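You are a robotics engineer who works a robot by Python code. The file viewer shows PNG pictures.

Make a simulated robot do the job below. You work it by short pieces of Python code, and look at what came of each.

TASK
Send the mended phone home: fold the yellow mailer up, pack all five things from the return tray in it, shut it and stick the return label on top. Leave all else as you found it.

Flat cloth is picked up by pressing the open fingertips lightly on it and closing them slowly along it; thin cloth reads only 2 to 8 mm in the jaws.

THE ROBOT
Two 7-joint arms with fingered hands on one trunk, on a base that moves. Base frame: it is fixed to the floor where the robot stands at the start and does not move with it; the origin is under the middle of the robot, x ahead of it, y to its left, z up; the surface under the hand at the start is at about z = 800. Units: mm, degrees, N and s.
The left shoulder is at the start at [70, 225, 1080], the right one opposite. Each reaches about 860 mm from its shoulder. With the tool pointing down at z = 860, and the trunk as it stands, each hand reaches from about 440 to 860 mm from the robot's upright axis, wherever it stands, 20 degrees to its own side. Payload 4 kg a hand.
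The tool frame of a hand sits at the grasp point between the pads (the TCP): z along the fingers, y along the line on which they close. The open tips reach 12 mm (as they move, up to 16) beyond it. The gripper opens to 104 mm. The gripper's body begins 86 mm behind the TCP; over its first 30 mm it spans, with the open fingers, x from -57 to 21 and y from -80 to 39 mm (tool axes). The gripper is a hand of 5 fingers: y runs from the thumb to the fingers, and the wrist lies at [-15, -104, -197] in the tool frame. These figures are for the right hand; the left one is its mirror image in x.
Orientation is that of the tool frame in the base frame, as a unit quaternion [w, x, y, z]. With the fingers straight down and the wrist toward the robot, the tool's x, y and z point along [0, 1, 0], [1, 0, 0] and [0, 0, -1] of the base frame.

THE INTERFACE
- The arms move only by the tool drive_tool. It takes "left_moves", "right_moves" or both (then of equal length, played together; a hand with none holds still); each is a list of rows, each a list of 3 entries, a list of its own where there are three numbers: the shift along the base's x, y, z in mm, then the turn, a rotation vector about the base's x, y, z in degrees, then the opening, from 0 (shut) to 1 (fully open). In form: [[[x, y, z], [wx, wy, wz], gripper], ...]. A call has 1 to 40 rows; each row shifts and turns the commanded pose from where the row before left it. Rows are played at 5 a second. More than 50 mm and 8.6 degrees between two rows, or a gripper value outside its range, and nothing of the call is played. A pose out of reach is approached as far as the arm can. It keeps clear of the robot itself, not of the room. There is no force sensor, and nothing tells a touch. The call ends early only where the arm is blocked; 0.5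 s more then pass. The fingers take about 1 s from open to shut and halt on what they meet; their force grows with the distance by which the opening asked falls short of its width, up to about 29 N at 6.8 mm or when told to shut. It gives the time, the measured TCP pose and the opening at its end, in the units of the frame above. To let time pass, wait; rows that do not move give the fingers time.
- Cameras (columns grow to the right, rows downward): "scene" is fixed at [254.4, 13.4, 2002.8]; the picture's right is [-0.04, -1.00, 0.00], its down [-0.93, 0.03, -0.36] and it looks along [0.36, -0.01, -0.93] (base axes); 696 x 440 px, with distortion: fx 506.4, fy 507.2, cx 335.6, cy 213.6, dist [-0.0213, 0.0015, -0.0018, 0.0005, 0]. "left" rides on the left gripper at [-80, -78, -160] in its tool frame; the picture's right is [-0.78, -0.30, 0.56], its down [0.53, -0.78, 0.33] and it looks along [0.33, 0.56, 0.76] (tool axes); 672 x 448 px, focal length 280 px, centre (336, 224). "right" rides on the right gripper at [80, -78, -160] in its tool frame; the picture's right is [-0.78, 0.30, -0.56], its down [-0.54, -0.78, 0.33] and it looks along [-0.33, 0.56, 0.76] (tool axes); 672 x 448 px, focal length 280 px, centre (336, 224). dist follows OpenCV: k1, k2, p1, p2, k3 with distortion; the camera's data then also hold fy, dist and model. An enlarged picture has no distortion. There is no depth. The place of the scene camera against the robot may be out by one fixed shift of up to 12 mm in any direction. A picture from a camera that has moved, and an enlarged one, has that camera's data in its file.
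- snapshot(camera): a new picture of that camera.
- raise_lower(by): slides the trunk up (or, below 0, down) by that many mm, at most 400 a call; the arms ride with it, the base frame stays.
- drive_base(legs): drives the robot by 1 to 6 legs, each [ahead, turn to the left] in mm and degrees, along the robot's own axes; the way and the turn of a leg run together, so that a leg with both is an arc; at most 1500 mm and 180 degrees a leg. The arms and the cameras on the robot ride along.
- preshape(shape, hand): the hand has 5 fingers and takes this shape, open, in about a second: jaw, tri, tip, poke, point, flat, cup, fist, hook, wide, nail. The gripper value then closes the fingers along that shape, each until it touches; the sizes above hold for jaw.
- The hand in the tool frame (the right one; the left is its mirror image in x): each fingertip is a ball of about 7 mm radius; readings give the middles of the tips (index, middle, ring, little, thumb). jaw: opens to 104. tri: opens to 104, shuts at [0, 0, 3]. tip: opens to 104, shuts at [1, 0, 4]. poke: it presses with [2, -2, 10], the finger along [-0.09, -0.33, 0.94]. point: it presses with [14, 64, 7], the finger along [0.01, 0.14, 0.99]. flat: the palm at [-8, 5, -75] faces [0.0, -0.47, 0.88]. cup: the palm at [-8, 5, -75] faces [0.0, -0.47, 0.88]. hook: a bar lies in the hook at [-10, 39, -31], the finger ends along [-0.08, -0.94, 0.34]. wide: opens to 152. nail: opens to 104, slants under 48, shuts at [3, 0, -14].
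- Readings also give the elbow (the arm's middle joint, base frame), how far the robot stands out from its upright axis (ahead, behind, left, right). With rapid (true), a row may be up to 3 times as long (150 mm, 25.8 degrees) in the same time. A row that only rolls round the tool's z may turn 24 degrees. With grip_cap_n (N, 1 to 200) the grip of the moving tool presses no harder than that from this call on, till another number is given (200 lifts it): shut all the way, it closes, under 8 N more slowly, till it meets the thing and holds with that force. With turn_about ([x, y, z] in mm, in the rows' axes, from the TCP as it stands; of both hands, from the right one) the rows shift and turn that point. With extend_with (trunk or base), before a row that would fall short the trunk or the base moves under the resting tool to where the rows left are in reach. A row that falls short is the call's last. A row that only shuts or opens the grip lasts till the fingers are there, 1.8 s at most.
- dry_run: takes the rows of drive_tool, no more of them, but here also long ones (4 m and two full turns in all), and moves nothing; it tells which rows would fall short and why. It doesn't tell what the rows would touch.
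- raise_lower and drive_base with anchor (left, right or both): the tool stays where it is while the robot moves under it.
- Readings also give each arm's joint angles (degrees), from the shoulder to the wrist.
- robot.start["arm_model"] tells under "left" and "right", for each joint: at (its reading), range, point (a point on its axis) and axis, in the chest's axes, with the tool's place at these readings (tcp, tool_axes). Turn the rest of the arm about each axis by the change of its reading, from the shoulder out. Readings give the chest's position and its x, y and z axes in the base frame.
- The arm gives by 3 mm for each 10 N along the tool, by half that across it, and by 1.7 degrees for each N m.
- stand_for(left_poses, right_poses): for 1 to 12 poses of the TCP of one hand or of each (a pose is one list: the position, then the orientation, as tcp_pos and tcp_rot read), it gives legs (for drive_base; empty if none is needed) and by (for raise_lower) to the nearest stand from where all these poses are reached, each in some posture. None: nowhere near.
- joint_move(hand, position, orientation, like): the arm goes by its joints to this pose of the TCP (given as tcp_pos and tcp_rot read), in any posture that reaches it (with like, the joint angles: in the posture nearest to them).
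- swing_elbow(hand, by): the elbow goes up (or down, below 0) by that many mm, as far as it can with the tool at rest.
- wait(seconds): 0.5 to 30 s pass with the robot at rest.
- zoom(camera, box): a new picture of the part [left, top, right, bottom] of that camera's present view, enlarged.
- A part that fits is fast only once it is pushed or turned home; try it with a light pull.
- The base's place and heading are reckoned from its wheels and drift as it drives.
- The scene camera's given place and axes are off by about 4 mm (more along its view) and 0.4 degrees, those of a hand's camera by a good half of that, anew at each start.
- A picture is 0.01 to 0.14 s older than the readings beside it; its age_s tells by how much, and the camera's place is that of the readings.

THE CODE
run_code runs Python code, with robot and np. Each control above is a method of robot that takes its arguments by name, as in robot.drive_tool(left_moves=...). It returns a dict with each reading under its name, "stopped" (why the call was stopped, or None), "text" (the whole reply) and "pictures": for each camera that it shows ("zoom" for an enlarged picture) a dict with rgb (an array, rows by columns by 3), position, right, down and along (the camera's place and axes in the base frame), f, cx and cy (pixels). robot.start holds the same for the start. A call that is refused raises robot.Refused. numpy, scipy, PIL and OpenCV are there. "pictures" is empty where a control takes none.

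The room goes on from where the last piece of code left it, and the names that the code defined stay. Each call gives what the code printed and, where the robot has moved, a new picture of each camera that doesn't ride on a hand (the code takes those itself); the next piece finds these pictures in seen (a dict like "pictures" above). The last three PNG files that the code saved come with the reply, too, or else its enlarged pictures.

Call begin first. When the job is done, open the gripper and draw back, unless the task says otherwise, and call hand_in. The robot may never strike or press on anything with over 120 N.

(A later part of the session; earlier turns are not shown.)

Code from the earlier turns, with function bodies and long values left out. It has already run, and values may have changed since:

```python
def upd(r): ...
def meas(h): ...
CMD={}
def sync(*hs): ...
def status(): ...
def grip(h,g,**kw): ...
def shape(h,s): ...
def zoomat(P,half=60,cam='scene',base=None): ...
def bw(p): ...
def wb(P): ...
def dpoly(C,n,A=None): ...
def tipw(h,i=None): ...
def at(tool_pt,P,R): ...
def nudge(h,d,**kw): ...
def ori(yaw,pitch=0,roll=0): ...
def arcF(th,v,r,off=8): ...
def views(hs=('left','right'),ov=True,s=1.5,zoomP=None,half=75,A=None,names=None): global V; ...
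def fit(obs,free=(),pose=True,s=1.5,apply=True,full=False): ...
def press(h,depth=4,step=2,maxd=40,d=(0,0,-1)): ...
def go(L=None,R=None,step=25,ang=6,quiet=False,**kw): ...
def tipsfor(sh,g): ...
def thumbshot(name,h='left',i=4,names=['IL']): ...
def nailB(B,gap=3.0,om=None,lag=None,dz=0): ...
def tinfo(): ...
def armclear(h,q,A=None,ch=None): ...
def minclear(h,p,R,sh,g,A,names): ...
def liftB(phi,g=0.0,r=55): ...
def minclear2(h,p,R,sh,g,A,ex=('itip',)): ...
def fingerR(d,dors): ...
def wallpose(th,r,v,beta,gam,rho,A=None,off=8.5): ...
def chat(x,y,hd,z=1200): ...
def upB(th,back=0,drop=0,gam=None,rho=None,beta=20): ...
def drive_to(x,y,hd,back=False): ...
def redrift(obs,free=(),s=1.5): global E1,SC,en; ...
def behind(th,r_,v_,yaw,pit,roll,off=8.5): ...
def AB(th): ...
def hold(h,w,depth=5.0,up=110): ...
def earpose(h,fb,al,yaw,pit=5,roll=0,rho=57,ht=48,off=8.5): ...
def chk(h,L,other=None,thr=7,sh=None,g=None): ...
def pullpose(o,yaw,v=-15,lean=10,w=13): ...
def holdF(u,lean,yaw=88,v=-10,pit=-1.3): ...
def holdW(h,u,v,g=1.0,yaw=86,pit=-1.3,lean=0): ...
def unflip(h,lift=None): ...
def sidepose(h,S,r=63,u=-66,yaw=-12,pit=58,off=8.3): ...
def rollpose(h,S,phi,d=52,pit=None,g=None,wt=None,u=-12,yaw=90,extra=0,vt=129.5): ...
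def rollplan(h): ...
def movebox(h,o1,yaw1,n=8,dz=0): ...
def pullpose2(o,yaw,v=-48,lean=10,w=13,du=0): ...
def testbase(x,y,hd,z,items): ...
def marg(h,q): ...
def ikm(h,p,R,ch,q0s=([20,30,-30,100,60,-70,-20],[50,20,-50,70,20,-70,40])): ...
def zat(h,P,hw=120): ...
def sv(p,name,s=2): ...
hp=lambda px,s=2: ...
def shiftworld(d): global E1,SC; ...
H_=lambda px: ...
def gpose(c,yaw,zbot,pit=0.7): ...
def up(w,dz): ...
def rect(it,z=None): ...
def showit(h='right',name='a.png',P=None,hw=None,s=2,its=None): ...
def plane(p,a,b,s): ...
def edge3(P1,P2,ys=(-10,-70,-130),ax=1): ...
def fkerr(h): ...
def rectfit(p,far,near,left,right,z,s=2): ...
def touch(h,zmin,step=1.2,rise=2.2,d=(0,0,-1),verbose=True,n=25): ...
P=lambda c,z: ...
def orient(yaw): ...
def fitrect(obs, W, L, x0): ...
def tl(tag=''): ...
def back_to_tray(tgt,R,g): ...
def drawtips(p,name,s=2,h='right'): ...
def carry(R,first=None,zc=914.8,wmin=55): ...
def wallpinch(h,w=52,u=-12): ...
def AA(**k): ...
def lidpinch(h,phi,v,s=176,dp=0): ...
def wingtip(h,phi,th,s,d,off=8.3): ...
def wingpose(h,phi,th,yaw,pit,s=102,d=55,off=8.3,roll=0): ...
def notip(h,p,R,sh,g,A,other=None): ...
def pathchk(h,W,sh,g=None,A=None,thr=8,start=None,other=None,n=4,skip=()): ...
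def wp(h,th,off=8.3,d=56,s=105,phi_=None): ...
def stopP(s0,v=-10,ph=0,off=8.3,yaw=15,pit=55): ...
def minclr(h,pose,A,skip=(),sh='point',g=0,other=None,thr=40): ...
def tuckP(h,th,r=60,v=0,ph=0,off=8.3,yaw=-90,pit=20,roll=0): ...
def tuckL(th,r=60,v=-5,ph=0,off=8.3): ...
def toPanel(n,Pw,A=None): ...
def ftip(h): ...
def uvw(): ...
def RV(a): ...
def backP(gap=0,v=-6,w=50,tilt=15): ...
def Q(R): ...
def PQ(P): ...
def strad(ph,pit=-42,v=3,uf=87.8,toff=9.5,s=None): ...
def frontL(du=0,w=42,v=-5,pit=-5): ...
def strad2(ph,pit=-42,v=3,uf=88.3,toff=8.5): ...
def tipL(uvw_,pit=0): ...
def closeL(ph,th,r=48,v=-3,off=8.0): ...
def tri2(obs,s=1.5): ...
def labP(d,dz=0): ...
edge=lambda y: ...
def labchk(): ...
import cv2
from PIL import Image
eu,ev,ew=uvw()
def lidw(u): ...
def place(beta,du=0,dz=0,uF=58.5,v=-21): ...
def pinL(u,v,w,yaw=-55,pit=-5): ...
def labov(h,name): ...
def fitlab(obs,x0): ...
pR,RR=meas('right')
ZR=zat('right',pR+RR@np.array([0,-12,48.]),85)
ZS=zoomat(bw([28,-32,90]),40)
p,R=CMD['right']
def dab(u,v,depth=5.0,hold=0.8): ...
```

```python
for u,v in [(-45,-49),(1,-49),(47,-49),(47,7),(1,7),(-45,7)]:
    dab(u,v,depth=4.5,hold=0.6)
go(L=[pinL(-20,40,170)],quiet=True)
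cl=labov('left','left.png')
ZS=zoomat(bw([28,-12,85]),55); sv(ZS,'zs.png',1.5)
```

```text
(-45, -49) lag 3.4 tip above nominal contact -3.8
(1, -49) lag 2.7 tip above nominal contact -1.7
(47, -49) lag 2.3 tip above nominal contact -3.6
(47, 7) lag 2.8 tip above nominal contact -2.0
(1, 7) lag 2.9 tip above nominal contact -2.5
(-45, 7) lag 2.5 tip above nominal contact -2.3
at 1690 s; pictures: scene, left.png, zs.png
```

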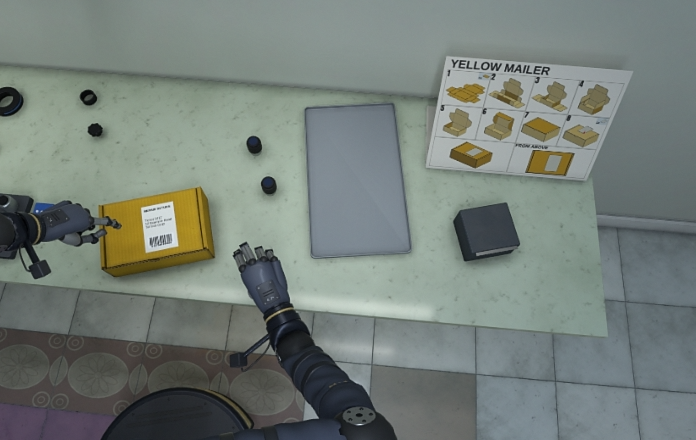

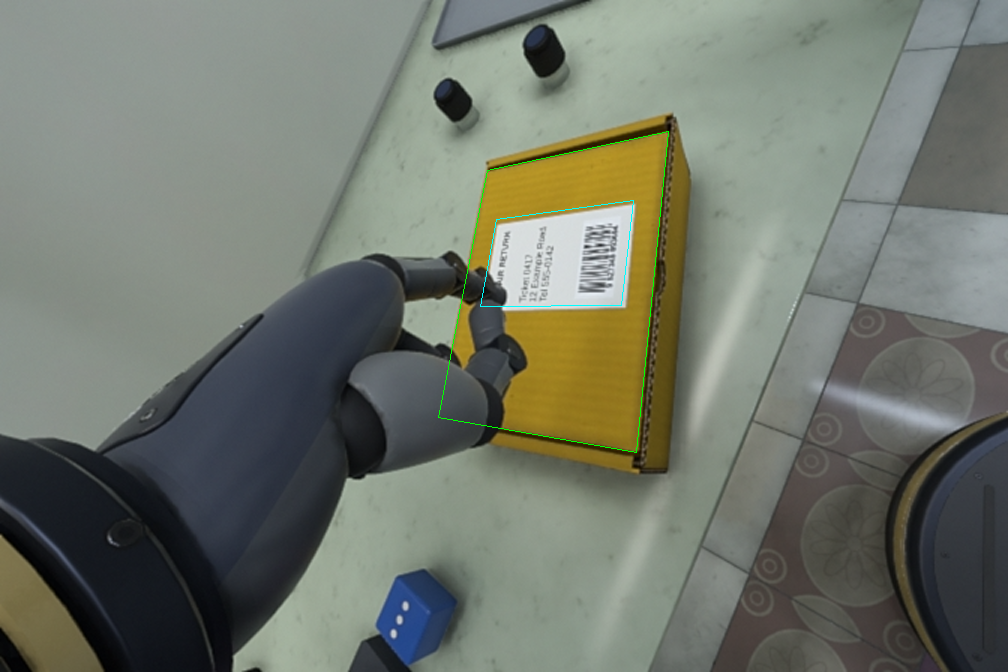

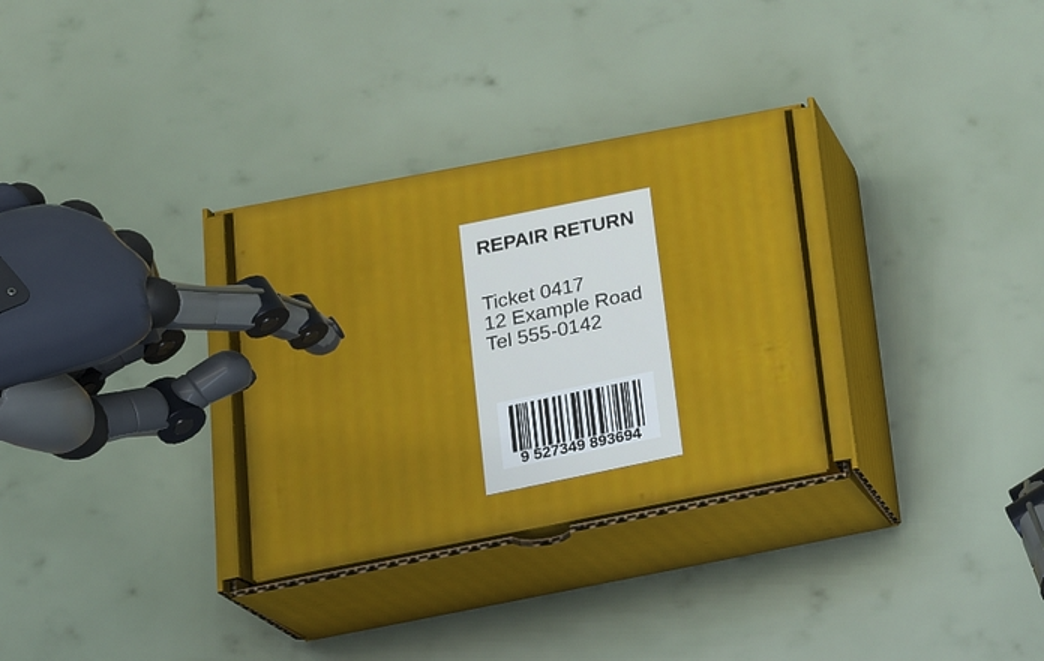

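```python
def labpix(Zp):
    g=Zp['rgb'].astype(float); m=((g[...,2]>150)&(g[...,0]>150)).astype(np.uint8)
    m=cv2.morphologyEx(m,cv2.MORPH_CLOSE,np.ones((15,15),np.uint8))
    cs,_=cv2.findContours(m,cv2.RETR_EXTERNAL,cv2.CHAIN_APPROX_NONE); c=max(cs,key=cv2.contourArea); return cv2.minAreaRect(c)
box0=[128,185,198,262]
r0=robot.zoom(camera='scene',box=[90,175,230,285])['pictures']['zoom']
w0=lidw(-42)+7.2
go(L=[pinL(-42,-10,w0+10)],quiet=True)
go(L=[pinL(-42,-10,w0-2.2)],step=3,quiet=True)
go(L=[pinL(-42,-28,w0-2.2)],step=3,quiet=True)
print(np.round(wb(tipw('left')[0])-[0,0,w0],1))
go(L=[pinL(-42,-28,w0+12)],step=6,quiet=True)
go(L=[pinL(-20,40,170)],quiet=True)
r1=robot.zoom(camera='scene',box=[90,175,230,285])['pictures']['zoom']
print(labpix(r0),labpix(r1))
d=np.abs(r0['rgb'].astype(int)-r1['rgb'].astype(int)).clip(0,255).astype(np.uint8)
Image.fromarray(np.hstack([r1['rgb'],(d*3).clip(0,255).astype(np.uint8)])).save('diff.png')
```

```text
[-41.1 -27.2  -0.8]
((574.541748046875, 226.4364776611328), (252.86181640625, 494.7775573730469), 12.708331108093262) ((594.0, 220.0), (440.0, 202.0), 90.0)
at 1696 s; pictures: scene, diff.png
```

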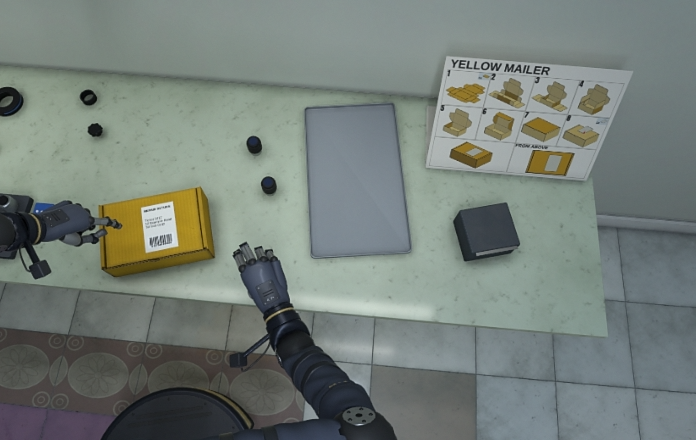

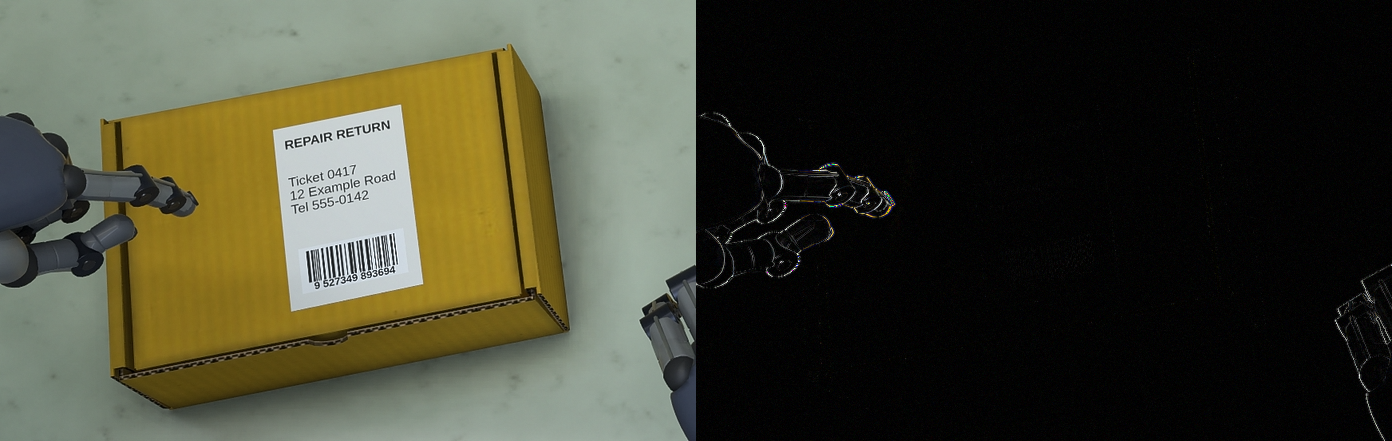

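```python
w0=lidw(-40)+7.2
go(L=[pinL(-42,-45,w0+10)],quiet=True)
go(L=[pinL(-42,-45,w0-4.0)],step=3,quiet=True)
go(L=[pinL(-30,-45,w0-3.7)],step=3,quiet=True)
print(np.round(wb(tipw('left')[0])-[0,0,w0],1), np.round(wb(ftip('left'))-[0,0,w0],1))
go(L=[pinL(-30,-45,w0+12)],step=6,quiet=True)
go(L=[pinL(-20,40,170)],quiet=True)
r2=robot.zoom(camera='scene',box=[90,175,230,285])['pictures']['zoom']
d=np.abs(r2['rgb'].astype(int)-r1['rgb'].astype(int)).clip(0,255).astype(np.uint8)
Image.fromarray(np.hstack([r2['rgb'],(d*3).clip(0,255).astype(np.uint8)])).save('diff.png')
```

```text
[-30.2 -46.3  -1.4] [-30.9 -46.1  -1.9]
at 1703 s; pictures: scene, diff.png
```

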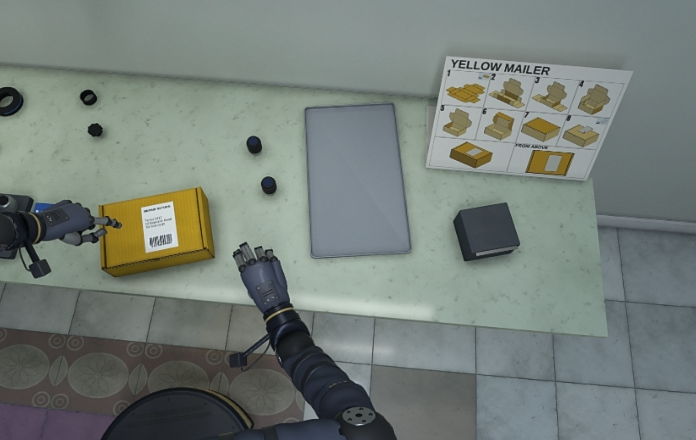

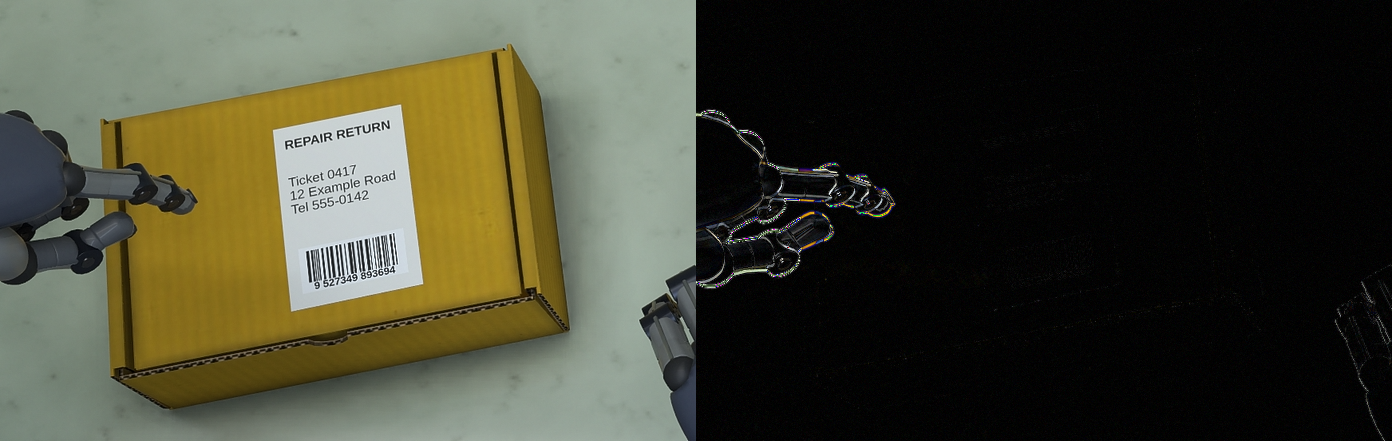

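```python
go(L=[(np.array([500,700,1060.]),orient(-5))],R=[(np.array([480,230,1060.]),ori(10,35))],quiet=True)
shape('left','jaw'); shape('right','jaw')
grip('left',1,grip_cap_n=200); grip('right',1,grip_cap_n=200)
r=robot.drive_base(legs=[[-180,0]]); upd(r); sync()
upd(robot.wait(seconds=30))
status()
s1=robot.snapshot(camera='scene')['pictures']['scene']['rgb']; s0=robot.start['pictures']['scene']['rgb']
d=(np.abs(s1.astype(int)-s0.astype(int))*2).clip(0,255).astype(np.uint8)
Image.fromarray(np.vstack([np.hstack([s0,s1]),np.hstack([d,((s0.astype(int)+s1)//2).astype(np.uint8)])])).save('cmp.png')
r3=robot.zoom(camera='scene',box=[90,175,230,285])['pictures']['zoom']
d=np.abs(r3['rgb'].astype(int)-r2['rgb'].astype(int)).clip(0,255).astype(np.uint8)
Image.fromarray(np.hstack([r3['rgb'],(d*3).clip(0,255).astype(np.uint8)])).save('diff.png')
```

```text
left p [ 322.1  681.6 1056.2] err [ 0.2  0.1 -0.1] rot err [-0.1  0.1 -0. ] w 98.7 jaw q [ 52.9  45.9 -73.8 125.8  28.7 -78.5  65.8] elb [  87.   991.  1234.3]
right p [ 302.3  211.1 1060.3] err [0.2 0.  0. ] rot err [0. 0. 0.] w 97.4 jaw q [-10.9  98.9 -50.5 129.2 -69.6 -47.2 143.2] elb [  18.5  -25.9 1409.2]
t 1740.2 stopped None base [-128.8, 511.5, 6.3] chest [-129.8, 510.9, 1378.1]
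at 1741 s; pictures: scene, cmp.png, diff.png
```

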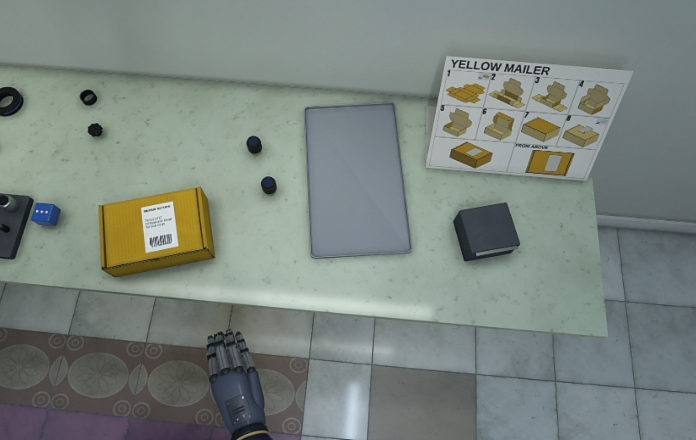

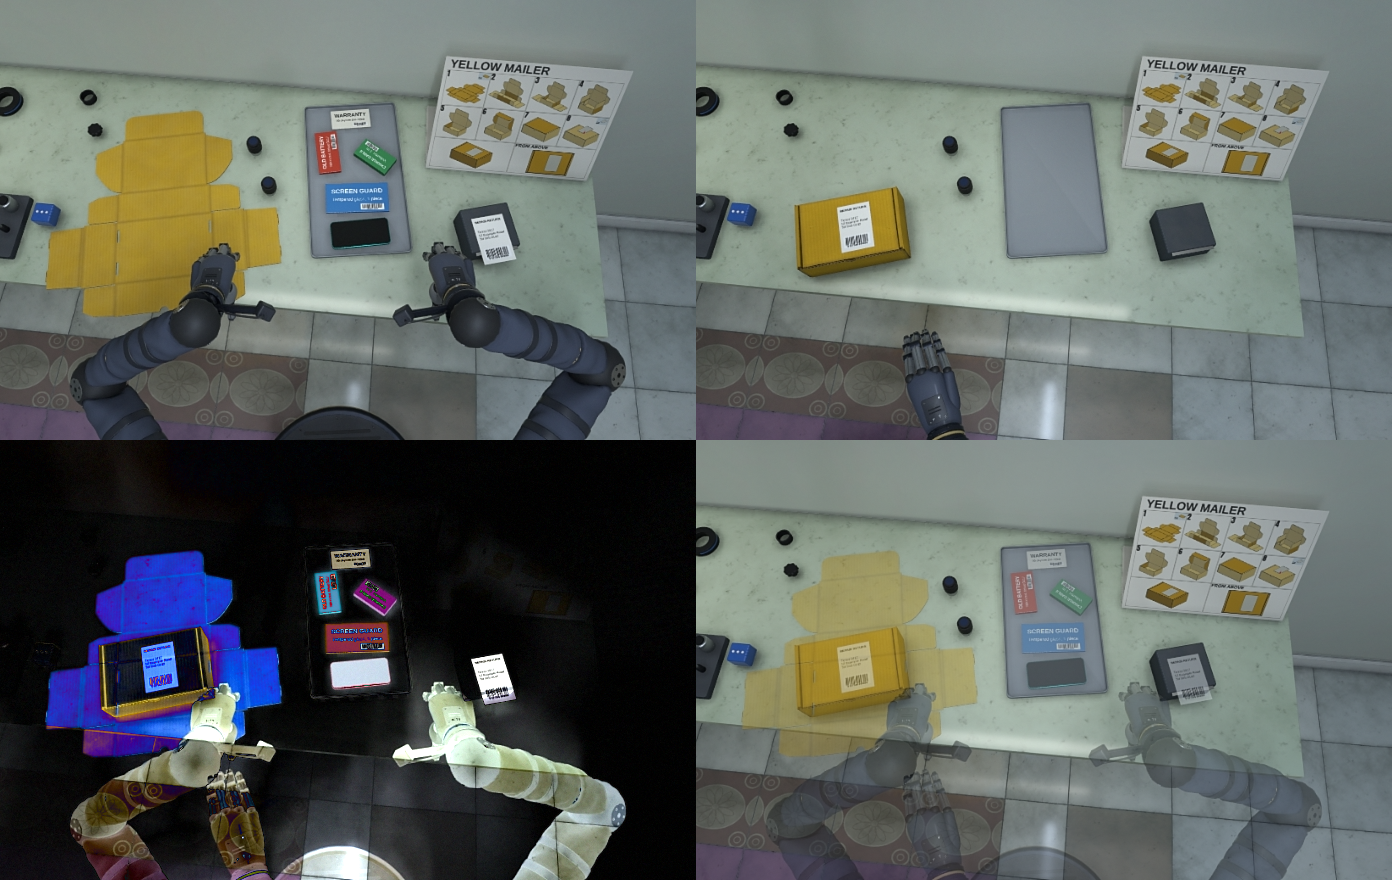

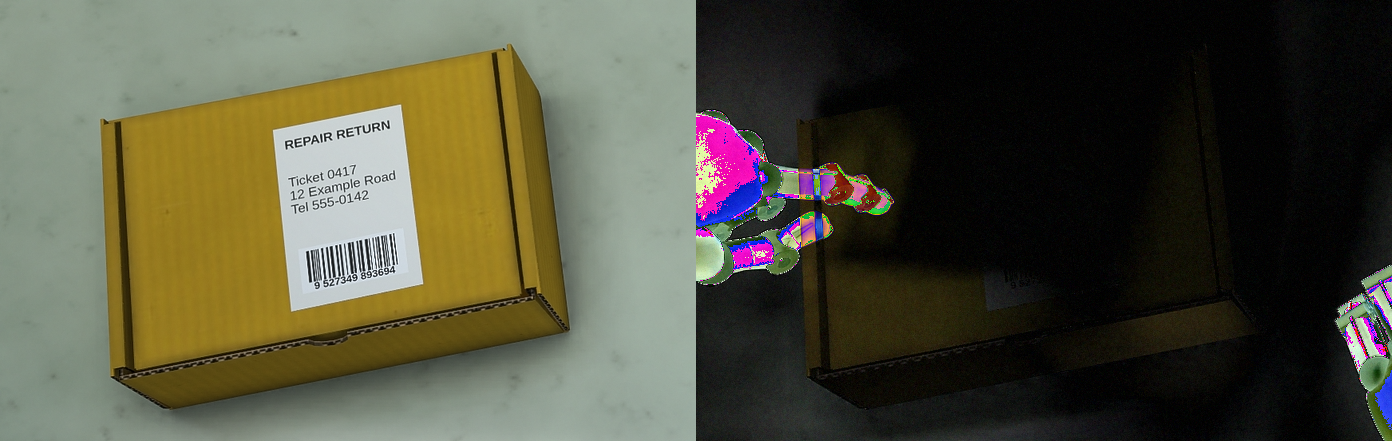

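Request:
hand_in()

```text
Handed in.
```

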